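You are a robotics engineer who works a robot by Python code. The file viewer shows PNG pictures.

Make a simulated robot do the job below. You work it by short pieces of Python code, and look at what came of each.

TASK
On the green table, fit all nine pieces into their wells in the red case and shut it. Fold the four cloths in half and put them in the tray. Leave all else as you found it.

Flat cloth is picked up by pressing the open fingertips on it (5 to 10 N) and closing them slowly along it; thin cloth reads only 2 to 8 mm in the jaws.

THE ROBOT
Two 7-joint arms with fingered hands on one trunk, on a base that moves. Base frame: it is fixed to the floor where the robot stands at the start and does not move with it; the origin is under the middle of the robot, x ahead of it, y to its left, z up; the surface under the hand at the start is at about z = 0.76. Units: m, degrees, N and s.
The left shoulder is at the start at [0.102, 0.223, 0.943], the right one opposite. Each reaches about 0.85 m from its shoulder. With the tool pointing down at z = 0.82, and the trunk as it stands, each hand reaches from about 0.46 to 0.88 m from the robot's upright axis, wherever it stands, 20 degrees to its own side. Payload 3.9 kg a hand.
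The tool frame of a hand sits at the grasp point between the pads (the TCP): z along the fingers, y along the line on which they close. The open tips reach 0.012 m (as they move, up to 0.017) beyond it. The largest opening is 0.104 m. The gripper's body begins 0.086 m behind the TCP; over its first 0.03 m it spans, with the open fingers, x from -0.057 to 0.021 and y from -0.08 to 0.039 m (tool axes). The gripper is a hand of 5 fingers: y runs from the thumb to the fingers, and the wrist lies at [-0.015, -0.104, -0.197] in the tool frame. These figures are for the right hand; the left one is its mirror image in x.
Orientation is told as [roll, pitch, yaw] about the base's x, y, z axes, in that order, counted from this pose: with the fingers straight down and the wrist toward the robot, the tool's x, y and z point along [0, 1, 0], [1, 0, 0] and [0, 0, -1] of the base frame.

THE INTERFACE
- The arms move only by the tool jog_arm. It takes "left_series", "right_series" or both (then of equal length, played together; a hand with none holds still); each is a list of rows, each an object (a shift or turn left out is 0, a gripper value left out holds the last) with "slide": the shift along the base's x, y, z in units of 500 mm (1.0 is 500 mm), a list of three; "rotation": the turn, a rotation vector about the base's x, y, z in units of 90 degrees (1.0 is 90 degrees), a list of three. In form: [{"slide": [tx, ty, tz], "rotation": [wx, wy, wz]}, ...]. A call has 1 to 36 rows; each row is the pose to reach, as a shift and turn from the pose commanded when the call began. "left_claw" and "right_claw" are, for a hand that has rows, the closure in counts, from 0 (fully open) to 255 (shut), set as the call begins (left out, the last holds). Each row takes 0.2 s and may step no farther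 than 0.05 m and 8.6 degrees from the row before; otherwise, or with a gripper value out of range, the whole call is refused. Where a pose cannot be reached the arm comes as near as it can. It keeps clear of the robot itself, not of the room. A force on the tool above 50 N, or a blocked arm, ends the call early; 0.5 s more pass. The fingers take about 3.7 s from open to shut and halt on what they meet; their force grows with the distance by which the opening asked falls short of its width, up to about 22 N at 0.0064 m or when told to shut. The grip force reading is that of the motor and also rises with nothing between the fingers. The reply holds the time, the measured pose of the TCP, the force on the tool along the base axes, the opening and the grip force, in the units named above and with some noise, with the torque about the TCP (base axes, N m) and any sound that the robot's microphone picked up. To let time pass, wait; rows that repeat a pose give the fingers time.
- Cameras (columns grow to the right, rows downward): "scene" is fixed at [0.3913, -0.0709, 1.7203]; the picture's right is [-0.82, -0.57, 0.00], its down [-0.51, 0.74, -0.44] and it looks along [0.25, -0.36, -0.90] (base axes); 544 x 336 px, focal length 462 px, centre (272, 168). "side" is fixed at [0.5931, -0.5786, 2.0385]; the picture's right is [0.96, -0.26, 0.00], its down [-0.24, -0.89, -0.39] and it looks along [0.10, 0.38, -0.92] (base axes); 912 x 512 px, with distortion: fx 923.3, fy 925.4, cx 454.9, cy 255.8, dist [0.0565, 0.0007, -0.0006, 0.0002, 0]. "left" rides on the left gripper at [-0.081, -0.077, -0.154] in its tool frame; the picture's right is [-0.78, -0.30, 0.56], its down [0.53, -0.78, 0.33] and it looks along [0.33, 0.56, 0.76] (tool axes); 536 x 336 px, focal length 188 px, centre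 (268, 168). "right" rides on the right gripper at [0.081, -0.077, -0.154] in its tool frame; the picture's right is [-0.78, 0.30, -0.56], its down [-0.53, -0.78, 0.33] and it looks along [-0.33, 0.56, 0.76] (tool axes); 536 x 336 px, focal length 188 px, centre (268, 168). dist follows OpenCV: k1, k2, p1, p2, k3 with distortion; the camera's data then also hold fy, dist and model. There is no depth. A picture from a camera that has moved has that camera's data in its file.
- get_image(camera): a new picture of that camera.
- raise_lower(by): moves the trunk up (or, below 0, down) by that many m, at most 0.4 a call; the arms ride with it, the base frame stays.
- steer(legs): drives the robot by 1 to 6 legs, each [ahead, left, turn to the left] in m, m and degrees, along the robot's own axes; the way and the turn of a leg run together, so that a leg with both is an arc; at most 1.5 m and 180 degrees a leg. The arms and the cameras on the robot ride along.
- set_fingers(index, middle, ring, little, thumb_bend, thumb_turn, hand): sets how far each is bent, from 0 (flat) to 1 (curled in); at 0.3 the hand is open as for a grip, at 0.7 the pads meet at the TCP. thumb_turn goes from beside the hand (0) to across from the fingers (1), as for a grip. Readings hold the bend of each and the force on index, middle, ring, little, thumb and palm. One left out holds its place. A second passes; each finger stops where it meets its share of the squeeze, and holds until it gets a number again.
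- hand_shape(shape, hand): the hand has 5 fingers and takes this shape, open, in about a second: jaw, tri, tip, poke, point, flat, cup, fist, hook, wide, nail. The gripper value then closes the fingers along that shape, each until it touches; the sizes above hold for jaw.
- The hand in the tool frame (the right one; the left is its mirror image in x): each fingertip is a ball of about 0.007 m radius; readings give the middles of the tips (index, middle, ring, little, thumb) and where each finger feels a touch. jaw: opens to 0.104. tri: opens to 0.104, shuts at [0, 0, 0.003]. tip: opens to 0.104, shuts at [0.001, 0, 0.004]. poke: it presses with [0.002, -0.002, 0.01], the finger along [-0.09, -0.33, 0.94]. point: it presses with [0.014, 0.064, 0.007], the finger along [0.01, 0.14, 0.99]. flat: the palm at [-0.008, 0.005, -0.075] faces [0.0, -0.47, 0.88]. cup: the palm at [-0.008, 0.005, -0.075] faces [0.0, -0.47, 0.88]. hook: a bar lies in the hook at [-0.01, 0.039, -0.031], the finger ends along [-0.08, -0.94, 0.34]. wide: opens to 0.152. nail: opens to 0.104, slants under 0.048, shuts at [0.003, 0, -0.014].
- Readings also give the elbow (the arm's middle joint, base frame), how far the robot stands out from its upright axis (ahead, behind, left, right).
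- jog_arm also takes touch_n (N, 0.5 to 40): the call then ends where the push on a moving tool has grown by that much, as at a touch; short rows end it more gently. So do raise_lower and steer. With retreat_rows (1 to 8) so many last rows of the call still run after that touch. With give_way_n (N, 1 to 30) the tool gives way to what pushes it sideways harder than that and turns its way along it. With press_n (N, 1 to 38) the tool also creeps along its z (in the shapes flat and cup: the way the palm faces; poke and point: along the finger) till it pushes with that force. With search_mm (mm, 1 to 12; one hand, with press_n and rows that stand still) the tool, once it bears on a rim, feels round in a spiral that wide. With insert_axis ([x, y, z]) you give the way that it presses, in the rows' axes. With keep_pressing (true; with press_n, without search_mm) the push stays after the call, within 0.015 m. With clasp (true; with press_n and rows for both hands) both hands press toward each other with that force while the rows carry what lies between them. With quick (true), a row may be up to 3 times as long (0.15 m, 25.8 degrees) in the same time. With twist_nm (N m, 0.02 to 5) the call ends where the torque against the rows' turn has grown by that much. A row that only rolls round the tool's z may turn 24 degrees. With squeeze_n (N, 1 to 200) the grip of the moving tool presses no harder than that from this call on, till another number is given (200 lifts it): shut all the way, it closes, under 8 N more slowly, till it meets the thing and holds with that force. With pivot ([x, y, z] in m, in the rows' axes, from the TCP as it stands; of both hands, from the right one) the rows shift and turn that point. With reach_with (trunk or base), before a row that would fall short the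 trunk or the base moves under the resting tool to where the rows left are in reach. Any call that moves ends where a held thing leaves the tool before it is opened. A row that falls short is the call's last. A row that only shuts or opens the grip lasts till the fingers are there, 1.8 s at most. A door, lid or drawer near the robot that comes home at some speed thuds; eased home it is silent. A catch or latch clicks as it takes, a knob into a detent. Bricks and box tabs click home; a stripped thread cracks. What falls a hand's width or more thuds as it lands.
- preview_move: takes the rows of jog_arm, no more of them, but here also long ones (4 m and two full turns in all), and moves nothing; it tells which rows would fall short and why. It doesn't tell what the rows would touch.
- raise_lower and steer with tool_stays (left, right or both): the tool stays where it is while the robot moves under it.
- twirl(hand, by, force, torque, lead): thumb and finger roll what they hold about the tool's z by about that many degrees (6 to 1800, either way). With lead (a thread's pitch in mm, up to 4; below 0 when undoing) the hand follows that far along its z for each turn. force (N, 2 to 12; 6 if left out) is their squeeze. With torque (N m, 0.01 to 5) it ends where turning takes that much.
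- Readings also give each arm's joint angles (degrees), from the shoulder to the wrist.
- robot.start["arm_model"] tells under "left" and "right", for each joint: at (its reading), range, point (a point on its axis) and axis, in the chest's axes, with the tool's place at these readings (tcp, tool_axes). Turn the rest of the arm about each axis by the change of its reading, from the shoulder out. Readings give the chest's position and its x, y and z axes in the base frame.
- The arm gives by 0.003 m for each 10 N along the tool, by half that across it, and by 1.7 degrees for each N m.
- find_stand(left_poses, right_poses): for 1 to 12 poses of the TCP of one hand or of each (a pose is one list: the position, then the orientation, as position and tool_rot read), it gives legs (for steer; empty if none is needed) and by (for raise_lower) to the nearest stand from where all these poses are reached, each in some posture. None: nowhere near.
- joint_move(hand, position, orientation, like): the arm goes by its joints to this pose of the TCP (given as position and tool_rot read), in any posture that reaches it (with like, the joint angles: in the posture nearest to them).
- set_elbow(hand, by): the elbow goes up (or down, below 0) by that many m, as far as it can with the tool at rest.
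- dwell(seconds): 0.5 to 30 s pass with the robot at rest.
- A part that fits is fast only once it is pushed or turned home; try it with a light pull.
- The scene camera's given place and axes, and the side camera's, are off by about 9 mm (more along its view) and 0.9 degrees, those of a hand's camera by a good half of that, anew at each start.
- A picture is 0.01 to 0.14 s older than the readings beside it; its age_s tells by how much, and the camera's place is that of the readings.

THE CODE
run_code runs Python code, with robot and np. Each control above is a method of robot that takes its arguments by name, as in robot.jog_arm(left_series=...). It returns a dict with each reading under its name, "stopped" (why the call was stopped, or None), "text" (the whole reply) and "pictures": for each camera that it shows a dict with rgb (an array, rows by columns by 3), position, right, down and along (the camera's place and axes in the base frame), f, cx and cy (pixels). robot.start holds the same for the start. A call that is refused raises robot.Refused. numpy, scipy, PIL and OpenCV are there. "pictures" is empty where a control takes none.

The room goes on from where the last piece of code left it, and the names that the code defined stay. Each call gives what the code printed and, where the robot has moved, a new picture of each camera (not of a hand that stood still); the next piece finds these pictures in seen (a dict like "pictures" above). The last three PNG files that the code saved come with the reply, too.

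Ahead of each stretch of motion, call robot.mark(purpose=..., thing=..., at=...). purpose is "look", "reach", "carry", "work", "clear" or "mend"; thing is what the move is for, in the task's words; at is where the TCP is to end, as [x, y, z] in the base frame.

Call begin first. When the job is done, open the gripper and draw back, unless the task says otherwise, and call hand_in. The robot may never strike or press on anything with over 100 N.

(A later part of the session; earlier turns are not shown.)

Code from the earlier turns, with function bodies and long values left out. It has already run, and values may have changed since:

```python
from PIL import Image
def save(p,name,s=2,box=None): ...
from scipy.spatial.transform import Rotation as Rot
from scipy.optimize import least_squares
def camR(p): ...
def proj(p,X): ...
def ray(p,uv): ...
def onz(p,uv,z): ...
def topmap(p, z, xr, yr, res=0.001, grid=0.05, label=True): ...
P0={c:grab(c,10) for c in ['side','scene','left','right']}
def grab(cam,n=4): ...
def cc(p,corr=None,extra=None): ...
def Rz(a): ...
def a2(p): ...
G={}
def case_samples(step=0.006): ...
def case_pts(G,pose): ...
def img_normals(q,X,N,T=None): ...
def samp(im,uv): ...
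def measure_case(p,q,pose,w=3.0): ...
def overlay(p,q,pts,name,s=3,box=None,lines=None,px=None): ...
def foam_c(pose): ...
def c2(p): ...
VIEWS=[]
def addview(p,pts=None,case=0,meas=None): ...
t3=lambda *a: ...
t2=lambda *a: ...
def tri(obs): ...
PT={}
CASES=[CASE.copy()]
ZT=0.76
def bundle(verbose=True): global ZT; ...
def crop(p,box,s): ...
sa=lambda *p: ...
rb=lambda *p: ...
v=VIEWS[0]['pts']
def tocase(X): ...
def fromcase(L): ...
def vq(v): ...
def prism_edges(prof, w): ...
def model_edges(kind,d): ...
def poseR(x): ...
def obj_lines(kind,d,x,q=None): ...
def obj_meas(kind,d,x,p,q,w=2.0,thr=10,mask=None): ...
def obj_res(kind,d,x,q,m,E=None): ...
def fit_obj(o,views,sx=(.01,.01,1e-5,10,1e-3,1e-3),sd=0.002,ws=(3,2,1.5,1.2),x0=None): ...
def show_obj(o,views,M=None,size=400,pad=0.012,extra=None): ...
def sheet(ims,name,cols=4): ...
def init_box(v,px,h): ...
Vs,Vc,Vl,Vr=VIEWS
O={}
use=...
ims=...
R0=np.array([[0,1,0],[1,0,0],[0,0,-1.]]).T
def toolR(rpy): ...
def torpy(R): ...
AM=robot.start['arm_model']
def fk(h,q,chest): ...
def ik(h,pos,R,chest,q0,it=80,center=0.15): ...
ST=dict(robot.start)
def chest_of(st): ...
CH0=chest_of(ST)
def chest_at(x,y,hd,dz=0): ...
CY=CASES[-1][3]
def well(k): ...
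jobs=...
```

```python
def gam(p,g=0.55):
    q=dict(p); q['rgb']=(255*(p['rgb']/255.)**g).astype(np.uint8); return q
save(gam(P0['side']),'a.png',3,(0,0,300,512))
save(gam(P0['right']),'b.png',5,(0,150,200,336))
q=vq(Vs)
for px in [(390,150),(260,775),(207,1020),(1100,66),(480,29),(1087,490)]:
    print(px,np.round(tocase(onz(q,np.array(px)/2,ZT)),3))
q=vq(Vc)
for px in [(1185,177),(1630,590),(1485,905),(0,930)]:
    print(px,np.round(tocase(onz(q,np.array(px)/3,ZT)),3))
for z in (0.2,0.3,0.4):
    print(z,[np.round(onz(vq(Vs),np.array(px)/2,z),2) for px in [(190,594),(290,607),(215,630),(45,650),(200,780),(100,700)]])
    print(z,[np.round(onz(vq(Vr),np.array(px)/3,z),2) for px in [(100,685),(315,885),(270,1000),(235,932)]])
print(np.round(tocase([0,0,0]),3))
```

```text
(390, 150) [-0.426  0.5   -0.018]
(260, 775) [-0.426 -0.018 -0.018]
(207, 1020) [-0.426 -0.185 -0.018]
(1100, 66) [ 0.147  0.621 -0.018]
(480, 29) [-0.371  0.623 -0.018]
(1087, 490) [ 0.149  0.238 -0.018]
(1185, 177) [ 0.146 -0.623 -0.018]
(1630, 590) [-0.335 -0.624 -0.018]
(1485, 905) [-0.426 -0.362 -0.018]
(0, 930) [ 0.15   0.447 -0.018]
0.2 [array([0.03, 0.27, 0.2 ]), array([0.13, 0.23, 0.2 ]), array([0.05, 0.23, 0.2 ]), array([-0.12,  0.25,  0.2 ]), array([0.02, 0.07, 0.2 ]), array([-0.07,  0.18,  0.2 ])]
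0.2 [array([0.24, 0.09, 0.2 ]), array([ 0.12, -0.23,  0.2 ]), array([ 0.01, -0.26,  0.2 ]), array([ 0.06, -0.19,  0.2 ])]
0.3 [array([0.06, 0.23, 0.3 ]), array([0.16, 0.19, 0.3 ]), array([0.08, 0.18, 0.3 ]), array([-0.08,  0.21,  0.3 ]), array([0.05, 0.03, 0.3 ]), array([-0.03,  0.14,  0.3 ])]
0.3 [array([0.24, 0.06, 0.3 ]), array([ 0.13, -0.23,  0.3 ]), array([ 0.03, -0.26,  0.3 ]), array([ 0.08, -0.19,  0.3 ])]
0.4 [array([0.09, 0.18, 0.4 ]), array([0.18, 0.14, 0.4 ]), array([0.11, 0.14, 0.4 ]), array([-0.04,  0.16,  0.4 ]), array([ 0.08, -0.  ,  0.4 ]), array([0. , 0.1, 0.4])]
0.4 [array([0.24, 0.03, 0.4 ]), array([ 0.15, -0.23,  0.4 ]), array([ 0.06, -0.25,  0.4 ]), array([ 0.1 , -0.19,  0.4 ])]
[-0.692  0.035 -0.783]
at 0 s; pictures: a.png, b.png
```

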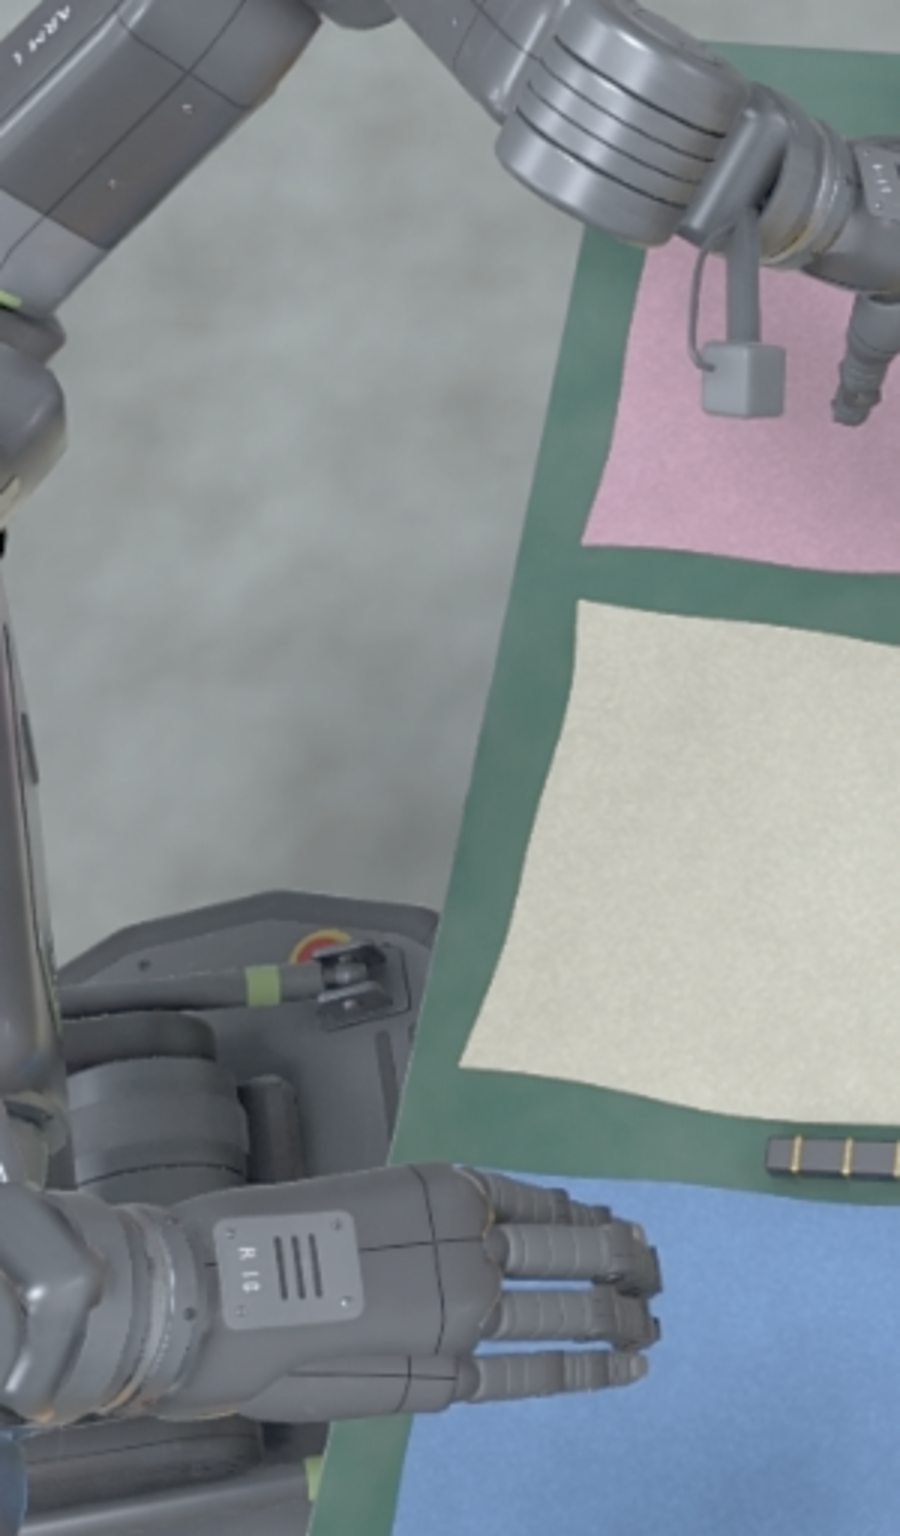

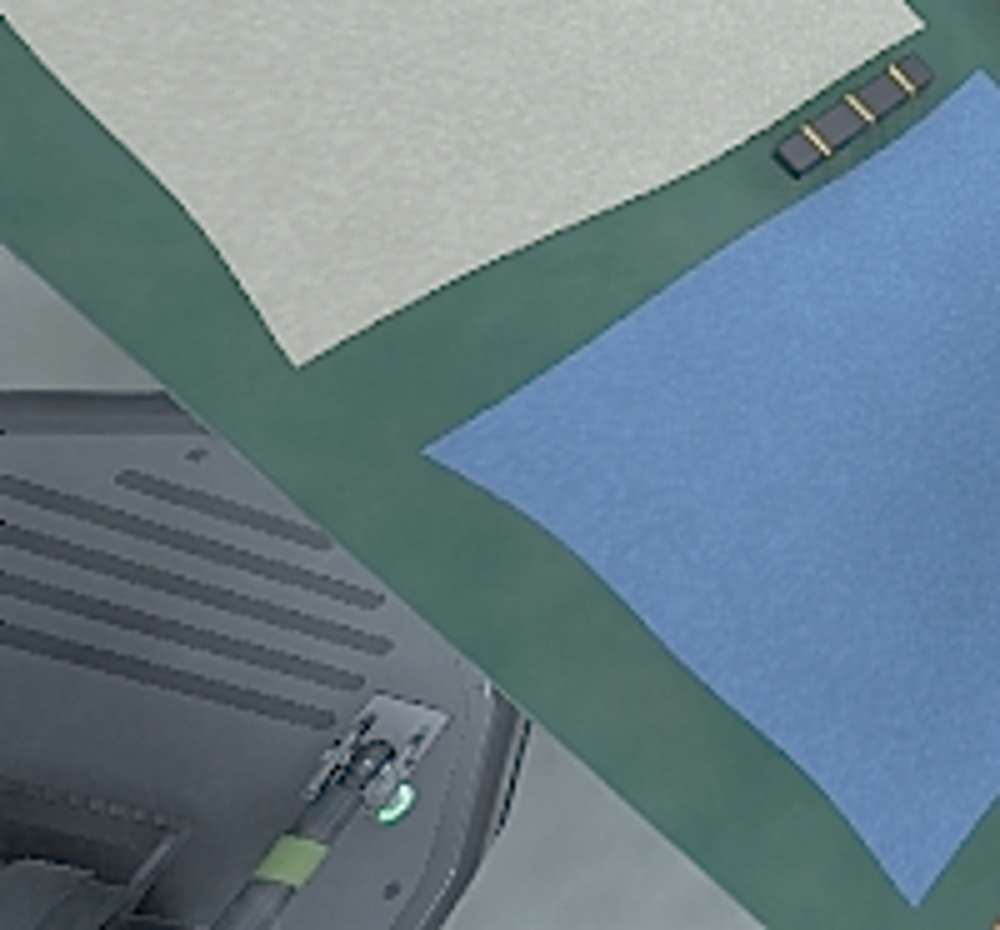

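```python
def rodr(a,t):
    K=np.array([[0,-a[2],a[1]],[a[2],0,-a[0]],[-a[1],a[0],0]]); return np.eye(3)+np.sin(t)*K+(1-np.cos(t))*K@K
AMn={h:dict(ax=[np.array(a)/np.linalg.norm(a) for a in AM[h]['axis']],pt=np.array(AM[h]['point']),at=AM[h]['at'],tcp=np.array(AM[h]['tcp']),ta=np.array(AM[h]['tool_axes']).T) for h in AM}
def fk(h,q,chest):
    m=AMn[h];R=chest[1];t=chest[0];pts=[];axs=[]
    for i in range(7):
        a=m['ax'][i];p=m['pt'][i]; pts.append(R@p+t);axs.append(R@a)
        Ri=rodr(a,np.radians(q[i]-m['at'][i])); t=R@(p-Ri@p)+t;R=R@Ri
    return R@m['tcp']+t,R@m['ta'],np.array(pts),np.array(axs)
seeds={'left':[[100,30,-60,70,75,-75,0],[60,90,-50,90,80,-80,60]],'right':[[100,30,60,70,-75,75,0],[30,117,48,112,-59,97,-138],[60,90,50,90,-80,80,-60]]}
def best_ik(h,pos,R,ch):
    rs=[ik(h,pos,R,ch,s,50) for s in seeds[h]]; return min(rs,key=lambda r:r[1]*1000-r[2]*0.01)
def stand_base(u,v): return fromcase([u,v,0])[:2]
jobs=[('left','brush','brush',-27.6,CY),('left','drop','drop',CY,CY-15),('left','pwA','pw2',-33,CY),('left','pwB','pw1',-106.5,CY),('left','rest','rest',-103.6,CY-90),('left','rest','rest',76.4,CY+90),('left','stone','stone',-53.4,CY),('left','ink','ink',-108.3,CY-90),('right','ink','ink',71.7,CY+90),('right','seal','seal',-14.8,CY)]
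for u,v,hd in [(-0.63,0.035,-19.4),(-0.63,0.06,-25)]:
    ch=chest_at(*stand_base(u,v),hd); print(u,v,hd)
    for h,o,w,y0,y1 in jobs:
        a=best_ik(h,O[o]['x'][:3]+[0,0,0.018],toolR([0,0,y0]),ch); b=best_ik(h,well(w)+[0,0,0.015],toolR([0,0,y1]),ch)
        print(' ',h,o,np.round(a[0]),round(a[1],3),np.round(b[0]),round(b[1],3))
```

```text
-0.63 0.035 -19.4
  left brush [ 91.  54. -49.  63.  72. -71.  -7.] 0.0 [105.   9. -74.  70.  50. -83.  57.] 0.0
  left drop [ 87. 116. -70. 111. 102. -49.  -6.] 0.0 [107. -15. -71.  42.  50. -73.  41.] 0.0
  left pwA [ 85.  63. -52. 103.  69. -74.  22.] 0.0 [108.  -4. -78.  67.  50. -87.  68.] 0.0
  left pwB [ 91.  45. -57.  92. 103. -84. -42.] 0.0 [106.  20. -76.  88.  53. -87.  64.] 0.0
  left rest [ 103.   28.  -47.   27.   89. -101.  -84.] 0.0 [ 98.  16. -63.  78.  94. -80. -32.] 0.0
  left rest [ 110.   23.  -84.   52.   54. -114.  116.] 0.005 [ 125.  -15. -109.   51.   99. -114.  148.] 0.006
  left stone [ 78.  73. -42.  78.  98. -75. -34.] 0.0 [108.  31. -79. 109.  56. -91.  74.] 0.0
  left ink [ 96.  26. -68. 116.  87. -72.  -1.] 0.0 [ 97.  23. -62.  81.  96. -81. -35.] 0.0
  right ink [ 94.  40. -65. 121. -84.  73. 167.] 0.0 [100.  20. -67.  79. -82.  77. 147.] 0.0
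  right seal [  41.   67.   14.   79. -109.   85.  161.] 0.0 [ 119.   33.  -93.  110. -117.   82. -101.] 0.0
-0.63 0.06 -25
  left brush [ 87.  64. -49.  72.  74. -70.  -1.] 0.0 [105.  15. -74.  75.  50. -86.  61.] 0.0
  left drop [ 93. 125. -76. 115. 101. -50.  -5.] 0.0 [107.  -9. -71.  47.  49. -76.  45.] 0.0
  left pwA [ 80.  71. -48. 109.  70. -73.  27.] 0.0 [108.   1. -79.  70.  50. -89.  71.] 0.0
  left pwB [ 89.  51. -55.  98. 103. -81. -38.] 0.0 [106.  25. -77.  92.  53. -89.  68.] 0.0
  left rest [ 98.  40. -50.  45.  97. -98. -74.] 0.0 [ 97.  22. -62.  83.  93. -78. -28.] 0.0
  left rest [ 114.   32.  -93.   61.   64. -114.  124.] 0.005 [ 126.  -10. -111.   54.  102. -114.  153.] 0.005
  left stone [ 70.  85. -41.  85. 105. -68. -32.] 0.0 [108.  35. -80. 112.  57. -93.  79.] 0.0
  left ink [ 96.  29. -68. 119.  85. -72.   4.] 0.0 [ 96.  28. -61.  86.  95. -80. -30.] 0.0
  right ink [ 97.  37. -69. 117. -81.  72. 161.] 0.0 [103.  15. -70.  73. -78.  77. 141.] 0.0
  right seal [  62.   62.   -5.   71. -111.   85.  157.] 0.0 [ 119.   29.  -93.  106. -116.   78. -105.] 0.0
at 0 s; pictures: none, as the robot has not moved
```

```python
def manifold(h,pos,R,ch,n=40,seed=0):
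    rg=np.array(AM[h]['range']);rs=np.random.RandomState(seed);out=[]
    for i in range(n):
        q,e,m,pts=ik(h,pos,R,ch,rs.uniform(rg[:,0],rg[:,1]),60,center=0)
        if e<0.001: out.append((pts[3][2],q,m))
    return sorted(out,key=lambda a:a[0])
ch=chest_at(*stand_base(-0.63,0.04),-23)
for name,pos,yaw in [('seal',O['seal']['x'][:3]+[0,0,.02],-14.8),('sealx',O['seal']['x'][:3]+[0,0,.02],-104.8),('well',well('seal')+[0,0,.02],CY),('wellx',well('seal')+[0,0,.02],CY-90)]:
    print(name)
    for z,q,m in manifold('right',pos,toolR([0,0,yaw]),ch,50): print('  ',round(z,3),np.round(q),round(m))
```

```text
seal
   0.786 [  68.   35.   33.   77. -154.  110.  139.] 5
   0.786 [  64.   41.   27.   77.   37. -106.  -35.] 9
   0.79 [  72.   31.   38.   77.   18. -112.  -47.] 3
   0.796 [  74.   29.   41.   77.   12. -113.  -51.] 2
   0.798 [ 59.  50.  17.  77.  51. -99. -27.] 16
   0.819 [  82.   22.   51.   77.   -5. -114.  -62.] 1
   0.834 [ 55.  63.   3.  77.  68. -87. -20.] 28
   0.843 [ 88.  18.  58.  77. 163. 112. 110.] 1
   0.864 [ 55.  70.  -7.  77.  77. -79. -18.] 36
   0.913 [102.  12.  75.  77. 138. 104.  95.] 11
   0.921 [104.  11.  77.  77. 136. 103.  94.] 12
   0.935 [ 91.  83. -62.  77. -84.  64. 163.] 9
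   0.94 [100.  83. -73.  77.  97. -63. -17.] 52
   0.955 [-56.  97.  80.  77. 101. -60. -17.] 10
   0.957 [111.  10.  85.  77. -54. -97. -91.] 18
   0.959 [-50.  97.  73.  77. 102. -59. -17.] 16
   0.961 [-46.  97.  68.  77. 103. -58. -18.] 20
   1.008 [121.  10.  97.  77. 113.  88.  83.] 27
   1.015 [ -8. 105.  17.  77. 119. -48. -23.] 42
   1.019 [ -7. 106.  15.  77. 120. -47. -23.] 41
   1.043 [ -4. 110.   6.  77. 129. -43. -27.] 35
   1.09 [ -5. 121.  -8.  77. 155. -35. -42.] 9
   1.11 [ -7. 127. -15.  77.  -8.  34. 127.] 20
   1.116 [ 146.   20.  126.   77. -100.  -60. -100.] 21
   1.131 [-11. 135. -23.  77.  16.  34. 111.] 12
   1.139 [155.  27. 137.  77.  63.  49.  85.] 10
   1.141 [157.  29. 139.  77.  59.  47.  86.] 8
   1.143 [ -19.  146.  -35.   77. -133.  -41.  -88.] 1
   1.143 [ -19.  146.  -35.   77. -133.  -41.  -88.] 1
   1.143 [-18. 145. -34.  77.  45.  41.  93.] 2
sealx
   0.769 [  68.   28.   15.   85.  -25. -113.   37.] 2
   0.769 [  71.   20.   23.   85.  -36. -108.   30.] 7
   0.774 [  73.   16.   28.   85.  137.  105. -155.] 10
   0.793 [ 79.   7.  39.  85. -55. -97.  18.] 18
   0.797 [ 79.   6.  40.  85. -57. -96.  17.] 19
   0.857 [  73.   60.  -29.   85. -152.  112. -105.] 3
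   0.864 [  75.   61.  -32.   85.   30. -111.   77.] 4
   0.865 [  75.   61.  -33.   85. -149.  111. -103.] 4
   0.87 [ 94.  -6.  63.  85. -78. -76.   9.] 17
   0.872 [ 95.  -6.  64.  85. -78. -76.   9.] 17
   0.892 [ 99.  -7.  69.  85. -83. -72.   8.] 16
   0.924 [  97.   69.  -67.   85.   47. -103.   88.] 12
   0.957 [-65. 109.  89.  85.  54. -98.  92.] 1
   0.957 [ -65.  109.   89.   85. -126.   98.  -88.] 1
   1.005 [ 120.  -10.   98.   85. -108.  -48.   11.] 13
   1.006 [ 140.   67. -126.   85. -115.   89.  -83.] 21
   1.026 [-33. 115.  43.  85.  69. -85.  99.] 30
   1.043 [-28. 118.  35.  85.  73. -81. 100.] 29
   1.045 [ 153.   62. -146.   85. -107.   81.  -80.] 1
   1.051 [-26. 119.  31.  85.  75. -80. 100.] 28
   1.063 [ 132.   -7.  114.   85.   52.   37. -160.] 12
   1.109 [-18. 132.   8.  85. -91.  65. -78.] 15
   1.147 [151.   9. 143.  85. 163. -29.  68.] 1
   1.148 [-18. 146.  -8.  85. 106. -50. 100.] 1
   1.148 [-18. 146.  -8.  85. 106. -50. 100.] 1
   1.148 [-18. 146.  -8.  85. -74.  50. -80.] 1
well
   0.789 [  78.   10.  -40.  106. -155.  114. -136.] 1
   0.792 [  78.   11.  -40.  106.   26. -114.   45.] 1
   0.799 [  80.   12.  -42.  106.   29. -113.   47.] 2
   0.811 [  82.   14.  -45.  106.   32. -111.   50.] 4
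   0.831 [  86.   18.  -51.  106.   37. -108.   55.] 7
   0.836 [  87.   18.  -52.  106. -142.  107. -124.] 8
   0.925 [ 104.   27.  -74.  106. -126.   93. -110.] 22
   0.94 [ 107.   27.  -78.  106. -124.   90. -109.] 25
   1.191 [ 161.    5. -146.  106.  -87.   32.  -91.] 1
wellx
   1.036 [ 126.    1. -106.   70.   94. -114.  148.] 1
   1.037 [ 126.    1. -106.   70.  -86.  114.  -32.] 1
   1.037 [ 126.    1. -106.   70.  -86.  114.  -32.] 1
   1.037 [ 126.    1. -106.   70.  -86.  114.  -32.] 1
   1.129 [ 148.  -15. -146.   70.  132.  -87.  137.] 1
at 0 s; pictures: none, as the robot has not moved
```

```python
CMD={}
def upd(r,resync=()):
    for k,v in r.items():
        if k!='pictures': ST[k]=v
    for h in resync: CMD[h]=pose(h)
    return r
def pose(h): return np.array(ST[h+'_position'],float),toolR(ST[h+'_tool_rot'])
def show(h,full=True):
    s='%s t=%.1f stop=%s pos=%s rot=%s F=%s T=%s w=%.4f gf=%.1f'%(h,ST['clock'],ST['stopped'],ST[h+'_position'],ST[h+'_tool_rot'],ST[h+'_force'],ST[h+'_torque'],ST[h+'_grip_width'],ST[h+'_grip_force'])
    if full: s+='\n   q=%s ff=%s\n   tips=%s'%(ST[h+'_joint angles'],ST[h+'_finger forces'],ST[h+'_fingertips'])
    print(s)
def drive(x,y,hd,**kw):
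    X,Y,H=ST['robot x, y, heading']; th=np.radians(hd-H); d=Rz(H+(hd-H)/2).T@[x-X,y-Y,0]
    if abs(th)>1e-3: d=d*(th/2)/np.sin(th/2)
    r=upd(robot.steer(legs=[[float(d[0]),float(d[1]),float(hd-H)]],**kw),('left','right')); return r
x,y=stand_base(-0.63,0.04)
robot.mark(purpose='reach',thing='pieces',at=[0.634,-0.209,1.016])
r=drive(x,y,-23); print(r['text'])
r=upd(robot.hand_shape(shape='tri',hand='left')); show('left')
```

```text
clock: 1.9
left_position: [0.635, -0.2111, 1.016]
left_tool_rot: [0.0, 0.2, -23.3]
left_force: [-0.1, 0.1, 0.1]
left_torque: [0.0, -0.02, 0.0]
left_grip_width: 0.1036
left_grip_force: 0.1
left_shape: jaw
left_bend: [0.3, 0.3, 0.3, 0.3, 0.3, 0.97]
left_finger forces: [0.1, 0.0, 0.1, 0.1, 0.0, 0.0]
left_fingertips: [[-0.0059, 0.0588, 0.0033], [0.0115, 0.0593, 0.0044], [0.0277, 0.0596, 0.0004], [0.0431, 0.0568, -0.0196], [-0.0001, -0.0582, 0.0018]]
left_joint angles: [135.2, 19.6, -77.7, 81.2, 78.7, -96.9, 59.9]
left_elbow: [0.538, 0.12, 1.087]
right_position: [0.2596, -0.437, 1.0916]
right_tool_rot: [0.1, 0.1, -23.3]
right_force: [0.0, 0.0, 0.2]
right_torque: [0.0, 0.0, 0.0]
right_grip_width: 0.1036
right_grip_force: 0.1
right_shape: jaw
right_bend: [0.3, 0.3, 0.3, 0.3, 0.3, 0.97]
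right_finger forces: [0.1, 0.0, 0.0, 0.1, 0.0, 0.0]
right_fingertips: [[0.0052, 0.058, 0.0026], [-0.0115, 0.0592, 0.0043], [-0.0277, 0.0588, 0.0001], [-0.0428, 0.057, -0.0192], [0.0, -0.0595, 0.0022]]
right_joint angles: [30.4, 117.7, 48.0, 112.1, -59.4, 97.2, -138.7]
right_elbow: [-0.062, -0.515, 1.108]
trunk travel left (down, up): [-0.086, 0.306]
robot x, y, heading: [0.064, -0.0177, -23.2]
stands out: [0.68, 0.45, 0.39, 0.58]
chest position: [0.122, -0.0437, 0.9569]
chest axes: [[0.8689, -0.3734, -0.3249], [0.395, 0.9187, 0.0006], [0.2983, -0.1289, 0.9457]]
left t=2.8 stop=None pos=[0.6349, -0.2109, 1.0163] rot=[0.0, 0.1, -23.3] F=[-0.1, 0.0, 0.3] T=[0.02, -0.01, 0.01] w=0.1021 gf=0.1
   q=[135.2, 19.6, -77.7, 81.2, 78.7, -96.9, 60.0] ff=[0.0, 0.0, 0.1, 0.0, 0.0, 0.1]
   tips=[[-0.0082, 0.0588, 0.0025], [0.0103, 0.0591, 0.0043], [0.0249, -0.0066, -0.0514], [0.037, -0.0091, -0.0571], [-0.0001, -0.0582, 0.0018]]
at 3 s; pictures: scene, right, left, side
```

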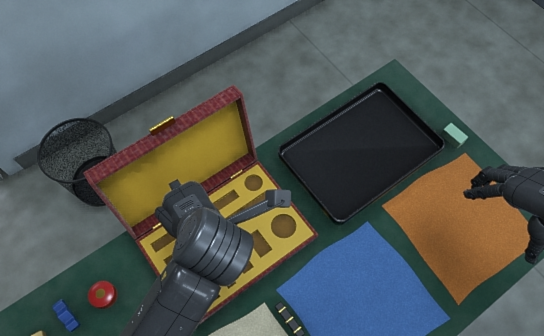

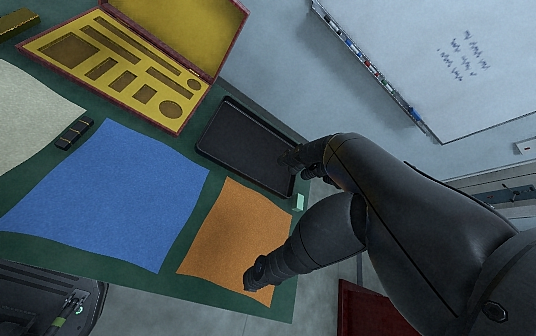

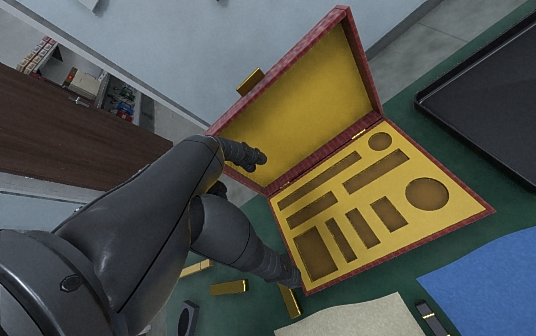

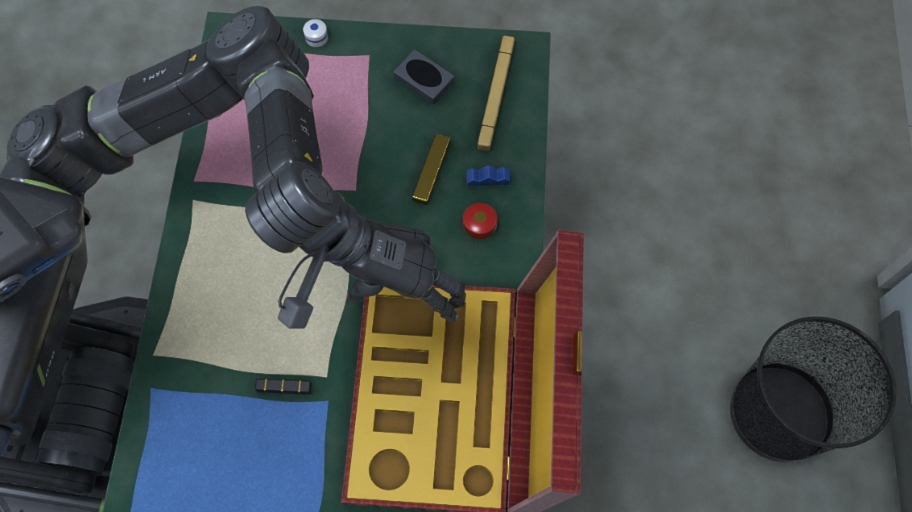

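```python
def newview(cam,n=4,case=None,keep=True):
    p=grab(cam,n); ci=len(CASES)-1 if case is None else case
    v=dict(p=p,case=ci,pts={},ms=None,ex=np.zeros(6))
    if cam in('left','right'):
        X,_=case_pts(G,CASES[ci])
        for w in (4,3,2.5):
            idx,pts,ns=measure_case(p,vq(v),CASES[ci],w)
            if len(idx)<25: break
            f=lambda k: np.r_[((proj(cc(p,None,k),X[idx])-pts)*ns).sum(1)/0.35,k[:3]/0.002,k[3:]/0.003]
            v['ex']=least_squares(f,v['ex'],loss='cauchy',x_scale=1e-3).x
        if len(idx)>=25:
            r=((proj(vq(v),X[idx])-pts)*ns).sum(1); ok=abs(r)<0.7; v['ms']=(idx[ok],pts[ok],ns[ok])
            if keep: VIEWS.append(v)
        print(cam,'case pts',len(idx),np.round(v['ex']*1e3,1))
    return v
v1=newview('left',6); v2=newview('right',6)
v1['pts']=dict(bFR=np.array([396.8,291.6]),uFL=np.array([415.5,278.5]))
ims=[]
for v,names in ((v1,['bFR','uFL','bFL','lidR','lidRb','tabL','tabR','lidL']),(v2,['bFR','uFL','uNR','oFR','lidR'])):
    for n in names:
        u=proj(vq(v),PT[n]); c=np.round(u); ims.append(overlay(v['p'],vq(v),[PT[n]],None,14,(c[0]-10,c[1]-10,c[0]+10,c[1]+10))); print(n,c-10,np.round(u,1))
sheet(ims,'a.png',5)
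v1['pts']={}
bundle(2)
def slerp(Ra,Rb,t): return Rot.from_rotvec(Rot.from_matrix(Rb@Ra.T).as_rotvec()*t).as_matrix()@Ra
def ang(Ra,Rb): return np.degrees(Rot.from_matrix(Rb@Ra.T).magnitude())
def path(start,wps,v=0.044,w=7.8,acc=0.016,blend=0.05,vend=0.008,n=None):
    # wps: list of (pos,R[,blend]); rounded corners, eased; returns list of (pos,R)
    W=[(np.array(start[0],float),start[1],0)]+[(np.array(a[0],float),a[1],a[2] if len(a)>2 else blend) for a in wps]
    k=v/w; Ls=[max(np.linalg.norm(W[i+1][0]-W[i][0]),ang(W[i][1],W[i+1][1])*k,1e-6) for i in range(len(W)-1)]
    def at(i,t): return W[i][0]+(W[i+1][0]-W[i][0])*t,slerp(W[i][1],W[i+1][1],t)
    D=[]
    for i in range(len(Ls)):
        t0=0 if i==0 else min(W[i][2]/Ls[i],0.5); t1=1 if i==len(Ls)-1 else 1-min(W[i+1][2]/Ls[i],0.5)
        for t in np.linspace(t0,t1,max(2,int(Ls[i]*(t1-t0)/0.003)+2)): D.append(at(i,t))
        if i<len(Ls)-1:
            A=at(i,t1);B=W[i+1][:2];C=at(i+1,min(W[i+1][2]/Ls[i+1],0.5))
            for t in np.linspace(0,1,16)[1:-1]:
                D.append(((1-t)**2*A[0]+2*t*(1-t)*B[0]+t*t*C[0],slerp(slerp(A[1],B[1],t),slerp(B[1],C[1],t),t)))
    ds=np.array([max(np.linalg.norm(D[i+1][0]-D[i][0]),ang(D[i][1],D[i+1][1])*k)+1e-9 for i in range(len(D)-1)]); s=np.r_[0,np.cumsum(ds)]
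    ss=np.linspace(0,s[-1],400); vv=np.minimum(v,np.minimum(np.sqrt(min(v,0.008)**2+2*acc*ss),np.sqrt(min(v,vend)**2+2*acc*0.7*(s[-1]-ss))))
    tt=np.r_[0,np.cumsum(np.diff(ss)/((vv[1:]+vv[:-1])/2))]; N=n or int(np.ceil(tt[-1])); out=[]
    for j in range(1,N+1):
        sj=np.interp(tt[-1]*j/N,tt,ss); i=min(np.searchsorted(s,sj,'right')-1,len(ds)-1); t=min(1,(sj-s[i])/ds[i])
        out.append((D[i][0]+(D[i+1][0]-D[i][0])*t,slerp(D[i][1],D[i+1][1],t)))
    return out
def rows(start,P): return [dict(slide=[float(a) for a in (p-start[0])/0.5],rotation=[float(a) for a in Rot.from_matrix(R@start[1].T).as_rotvec(degrees=True)/90]) for p,R in P]
def preview(**PP):
    r=robot.preview_move(**{h+'_series':rows(CMD[h],P) for h,P in PP.items()}); print(r['text']); return r
def play(left=None,right=None,**kw):
    PP={h:P for h,P in (('left',left),('right',right)) if P is not None}
    N=max(len(P) for P in PP.values()); PP={h:list(P)+[P[-1]]*(N-len(P)) for h,P in PP.items()}
    for i in range(0,N,36):
        r=upd(robot.jog_arm(**{h+'_series':rows(CMD[h],P[i:i+36]) for h,P in PP.items()},**kw))
        for h,P in PP.items():
            e=P[i:i+36][-1]
            CMD[h]=pose(h) if (r['stopped'] or 'press_n' in kw or 'give_way_n' in kw or np.linalg.norm(e[0]-pose(h)[0])>0.006) else e
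        if r['stopped']: break
    ex=[l for l in r['text'].split('\n') if not l.startswith(('left_','right_','clock','trunk travel','robot x','stands out','chest '))]
    if ex: print('TEXT:',ex)
    return r
def go(h,wps,claw=None,pk={},**kw):
    P=path(CMD[h],wps,**pk)
    if claw is not None: kw[h+'_claw']=int(claw)
    return play(**{h:P},**kw)
def Y(yaw,pitch=0,roll=0): return toolR([roll,pitch,yaw])
def mark(purpose,thing,at): robot.mark(purpose=purpose,thing=thing,at=[round(float(a),4) for a in at])
o=O['stone']
P=path(CMD['left'],[(o['x'][:3]+[0,0,0.075],Y(o['x'][3]))]); print(len(P)); preview(left=P)
```

```text
left case pts 397 [ 0.9 -1.5 -0.7 -0.1  0.3 -0.9]
right case pts 399 [0.8 1.2 0.5 1.2 2.3 0.6]
bFR [388. 282.] [397.7 291.7]
uFL [406. 269.] [416. 279.]
bFL [264. 321.] [273.7 330.8]
lidR [340.  -3.] [350.    6.8]
lidRb [327.  -6.] [337.5   4.2]
tabL [226.  79.] [236.   89.4]
tabR [249.  57.] [258.8  67.2]
lidL [181. 144.] [191.3 154.4]
bFR [ 77. 100.] [ 87.2 110.1]
uFL [ 97. 107.] [106.9 117.4]
uNR [147. 264.] [157.3 273.8]
oFR [282. 206.] [292.2 215.7]
lidR [238.   5.] [248.  15.]
('left', {'edge': 0.09}, array([-0. , -0.2, -0.1,  0.1,  0.1, -0.3]))
('right', {'edge': 0.1}, array([0.1, 0.1, 0. , 0.1, 0.5, 0.1]))
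side [-1.4  2.5 -2.6 -7.9 -1.7  4.9] [3.4 2.7 3.6 1.6 2.4 2.8] -0.01
scene [-7.7 -5.4  4.9  1.   4.8  7.2] [2.3 2.8 2.3 2.5 2.3 2.6] -0.08
left [  0.   -3.   -1.8  -7.2  -3.4 -10.1] [1.7 1.7 2.  2.2 1.8 2.4] -0.02
right [-5.1 -0.8  3.1  6.5  0.8 10.1] [1.5 1.4 1.7 1.9 1.6 2.3] -0.04
ZT 0.7678 0.0027 case [  0.6426  -0.2618   0.7856 -19.3654] [0.0022 0.0019 0.0026 0.0029]
14
every row is in reach
left fingertips at the last pose, as now bent (base frame): [[0.789, 0.193, 0.838], [0.804, 0.202, 0.837], [0.777, 0.265, 0.892], [0.786, 0.273, 0.897], [0.726, 0.291, 0.838]]
at 3 s; pictures: scene, side, a.png
```

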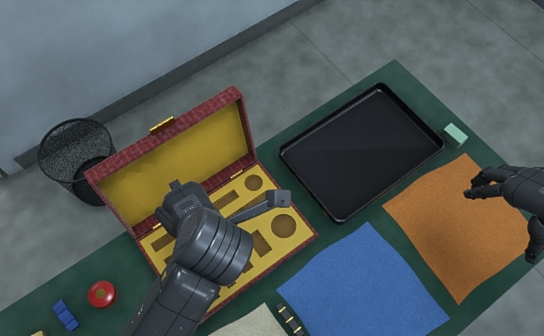

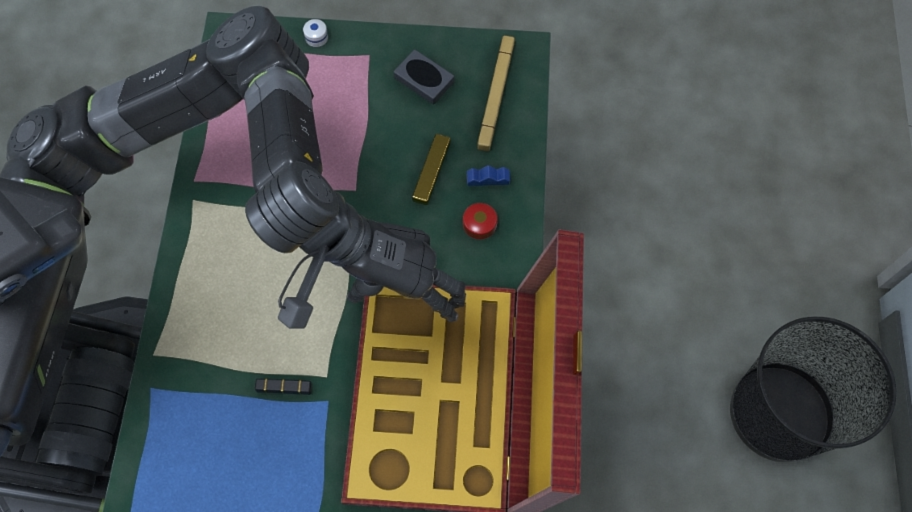

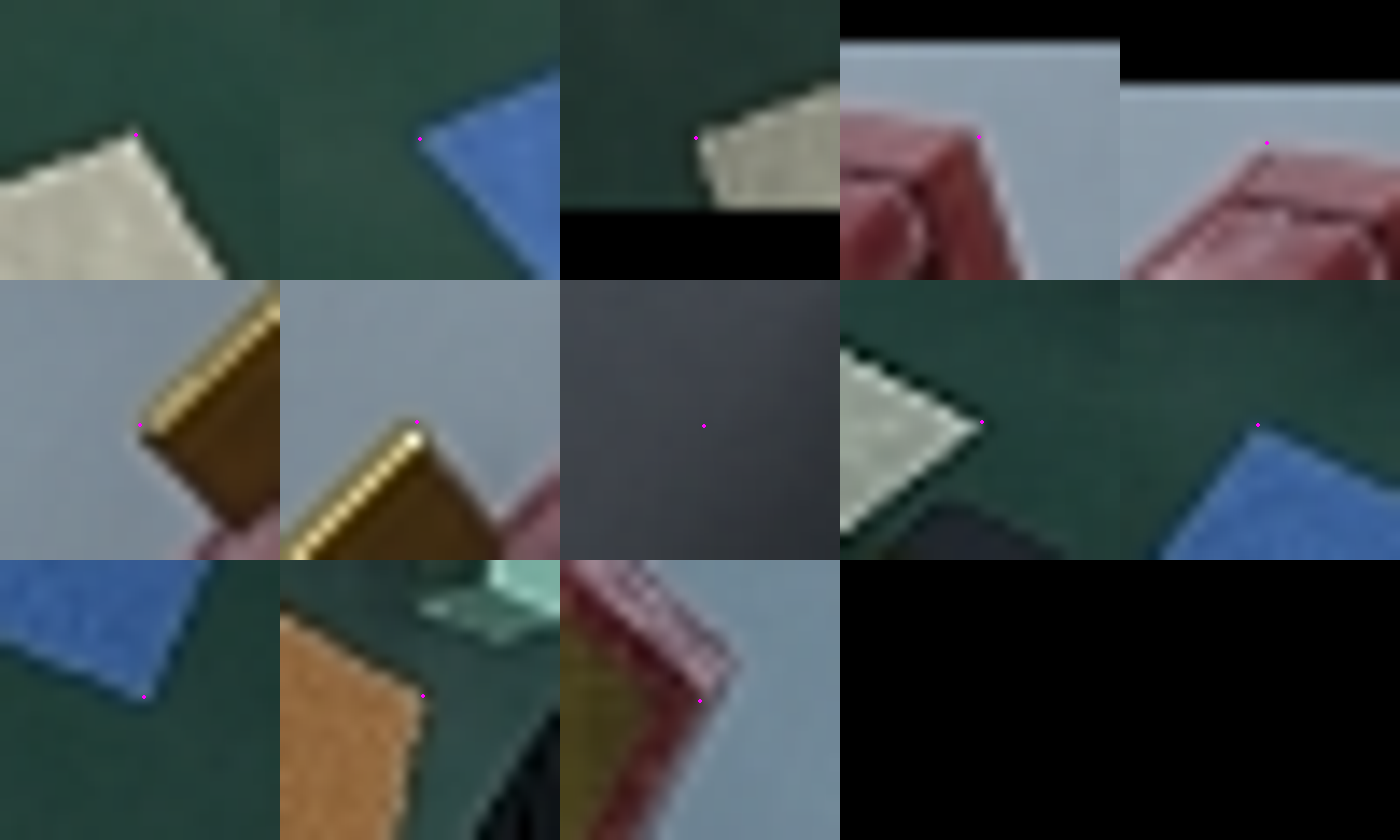

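```python
for k in O:
    O[k]['x'][2]=ZT; O[k],M=fit_obj(O[k],use[k],ws=(3,2,1.2))
o=O['stone']; print(o)
mark('reach','inkstone piece',o['x'][:3]+[0,0,0.02])
go('left',[(o['x'][:3]+[0,0,0.06],Y(o['x'][3]))]); show('left')
v3=newview('left',6)
o2,M=fit_obj(o,[v3]); print(o2)
tips=lambda h: np.array(ST[h+'_fingertips'])@pose(h)[1].T+pose(h)[0]
def circ3(q,c,r):
    a=c-q['position'];a/=np.linalg.norm(a);e1=np.cross(a,[0,0,1.]);e1/=np.linalg.norm(e1);e2=np.cross(a,e1)
    return [c+r*(np.cos(t)*e1+np.sin(t)*e2) for t in np.linspace(0,2*np.pi,25)]
overlay(v3['p'],vq(v3),None,'a.png',6,(200,110,400,310),obj_lines('box',o['d'],o['x'],vq(v3))+[circ3(vq(v3),c,0.007) for c in tips('left')[[0,1,4]]])
```

```text
{'kind': 'box', 'x': array([  0.76257062,   0.2414758 ,   0.7677555 , -53.41841597,   0.00000005,   0.00000187]), 'd': array([0.08214757, 0.05446106, 0.01739675])}
TEXT: ["left joints allow a turn about the tool's z of: [60.0, -190.0]"]
left t=6.2 stop=None pos=[0.7625, 0.2427, 0.8283] rot=[-0.2, -0.1, -53.1] F=[0.0, 0.1, 0.2] T=[-0.01, -0.01, 0.0] w=0.1021 gf=0.0
   q=[102.5, 81.8, -67.7, 79.3, 106.2, -74.3, -33.0] ff=[0.0, 0.0, 0.1, 0.0, 0.0, 0.1]
   tips=[[-0.0098, 0.0581, 0.0033], [0.0103, 0.0591, 0.0043], [0.0248, -0.0074, -0.0538], [0.0367, -0.0093, -0.0622], [-0.0006, -0.0605, 0.0016]]
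left case pts 0 [0. 0. 0. 0. 0. 0.]
{'kind': 'box', 'x': array([  0.76472187,   0.2418465 ,   0.76775549, -52.80608421,  -0.00000018,   0.00000146]), 'd': array([0.08212758, 0.05306604, 0.01706154])}
at 6 s; pictures: scene, left, side, a.png
```

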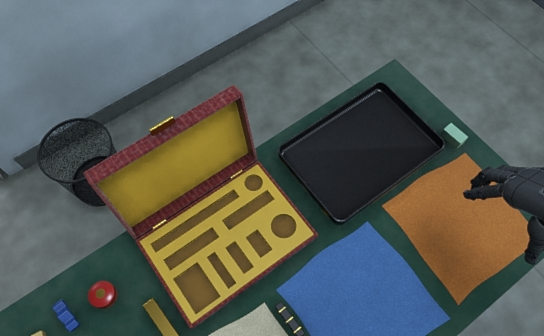

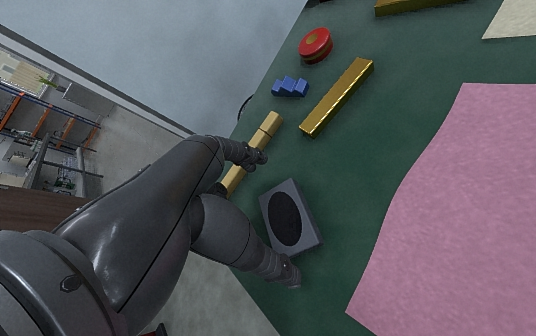

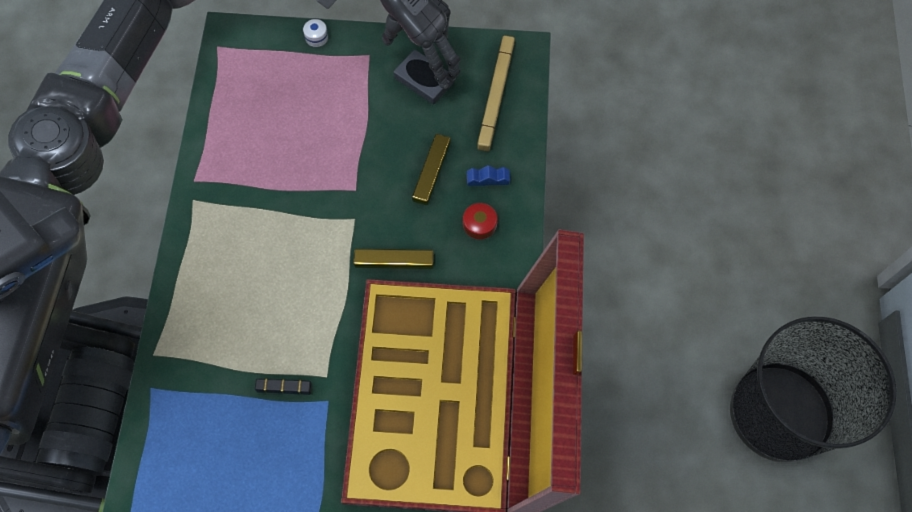

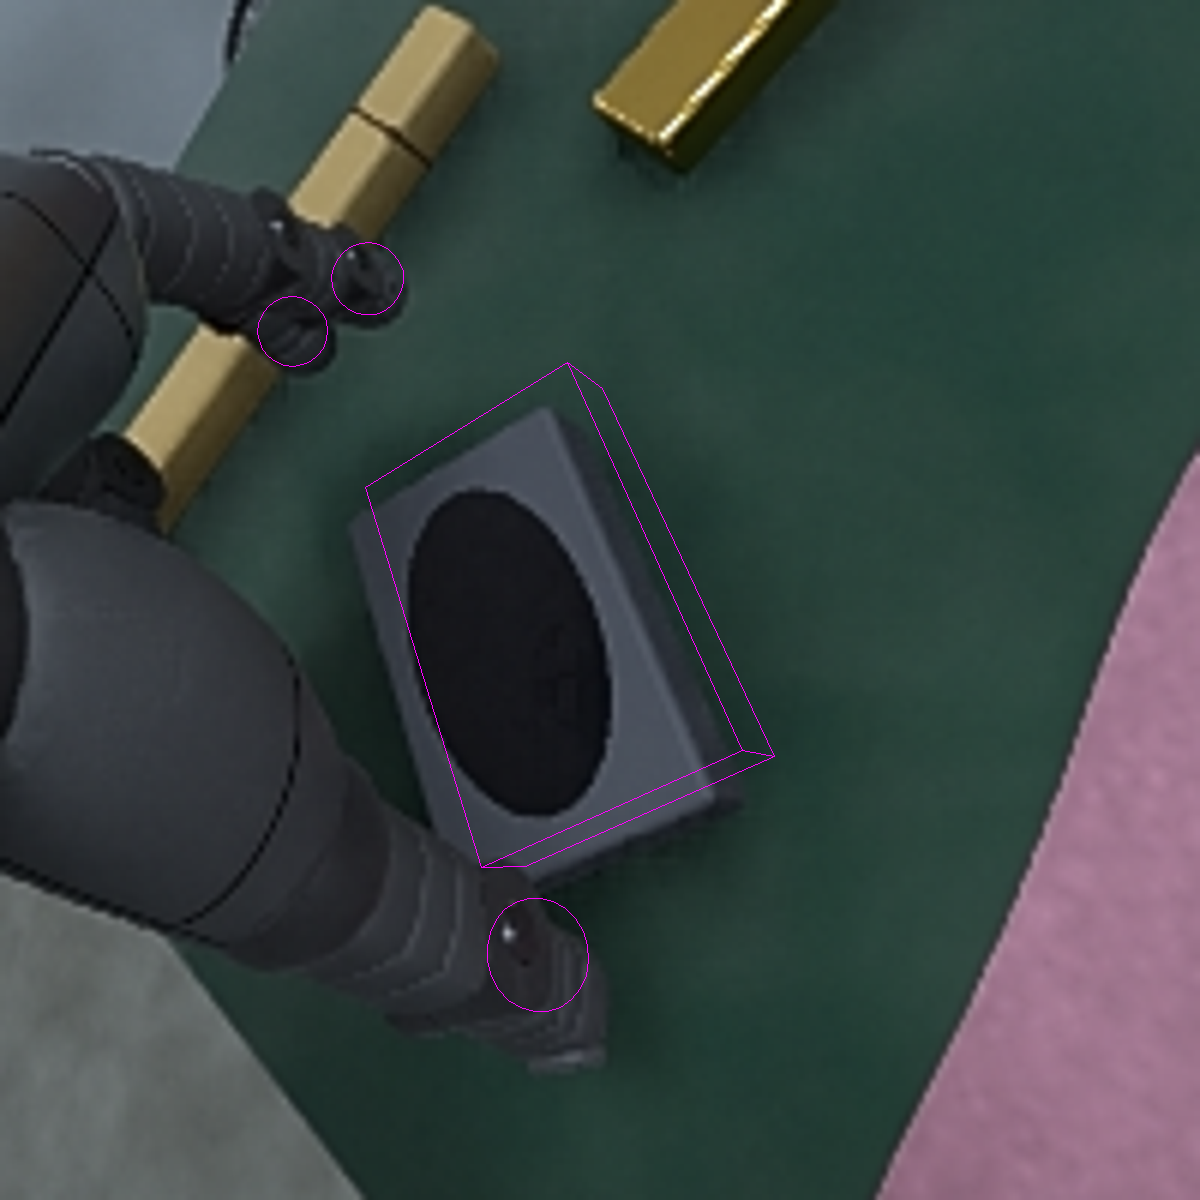

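```python
print({k:v for k,v in v3['p'].items() if k!='rgb'})
p_,R_=pose('left'); print((v3['p']['position']-p_)@R_, camR(v3['p'])@R_)
L=[]
for k in ['stone','brush','pwA','pwB','rest','paste']: L+=obj_lines(O[k]['kind'],O[k]['d'],O[k]['x'],vq(v3))
overlay(v3['p'],vq(v3),[PT['pFR'],PT['bFL'],PT['paste']],'a.png',4,(180,0,536,336),L)
vs=newview('side',4)
overlay(vs['p'],vq(vs),None,'b.png',8,(370,0,490,120),obj_lines('box',o['d'],o['x'],vq(vs))+[circ3(vq(vs),c,0.007) for c in tips('left')[[0,1,4]]])
```

```text
{'position': array([0.6514, 0.2557, 0.9818]), 'right': array([-0.8   , -0.232 , -0.5534]), 'down': array([-0.0412,  0.9413, -0.3351]), 'along': array([ 0.5986, -0.2452, -0.7626]), 'f': 188.4, 'cx': 268.0, 'cy': 168.0, 'age_s': 0.037, 'cam': 'left'}
[-0.08157529 -0.07683456 -0.15335052] [[-0.77709214 -0.29576284  0.55556472]
 [ 0.53337669 -0.77806879  0.33184073]
 [ 0.33412141  0.55419609  0.76238414]]
at 6 s; pictures: a.png, b.png
```

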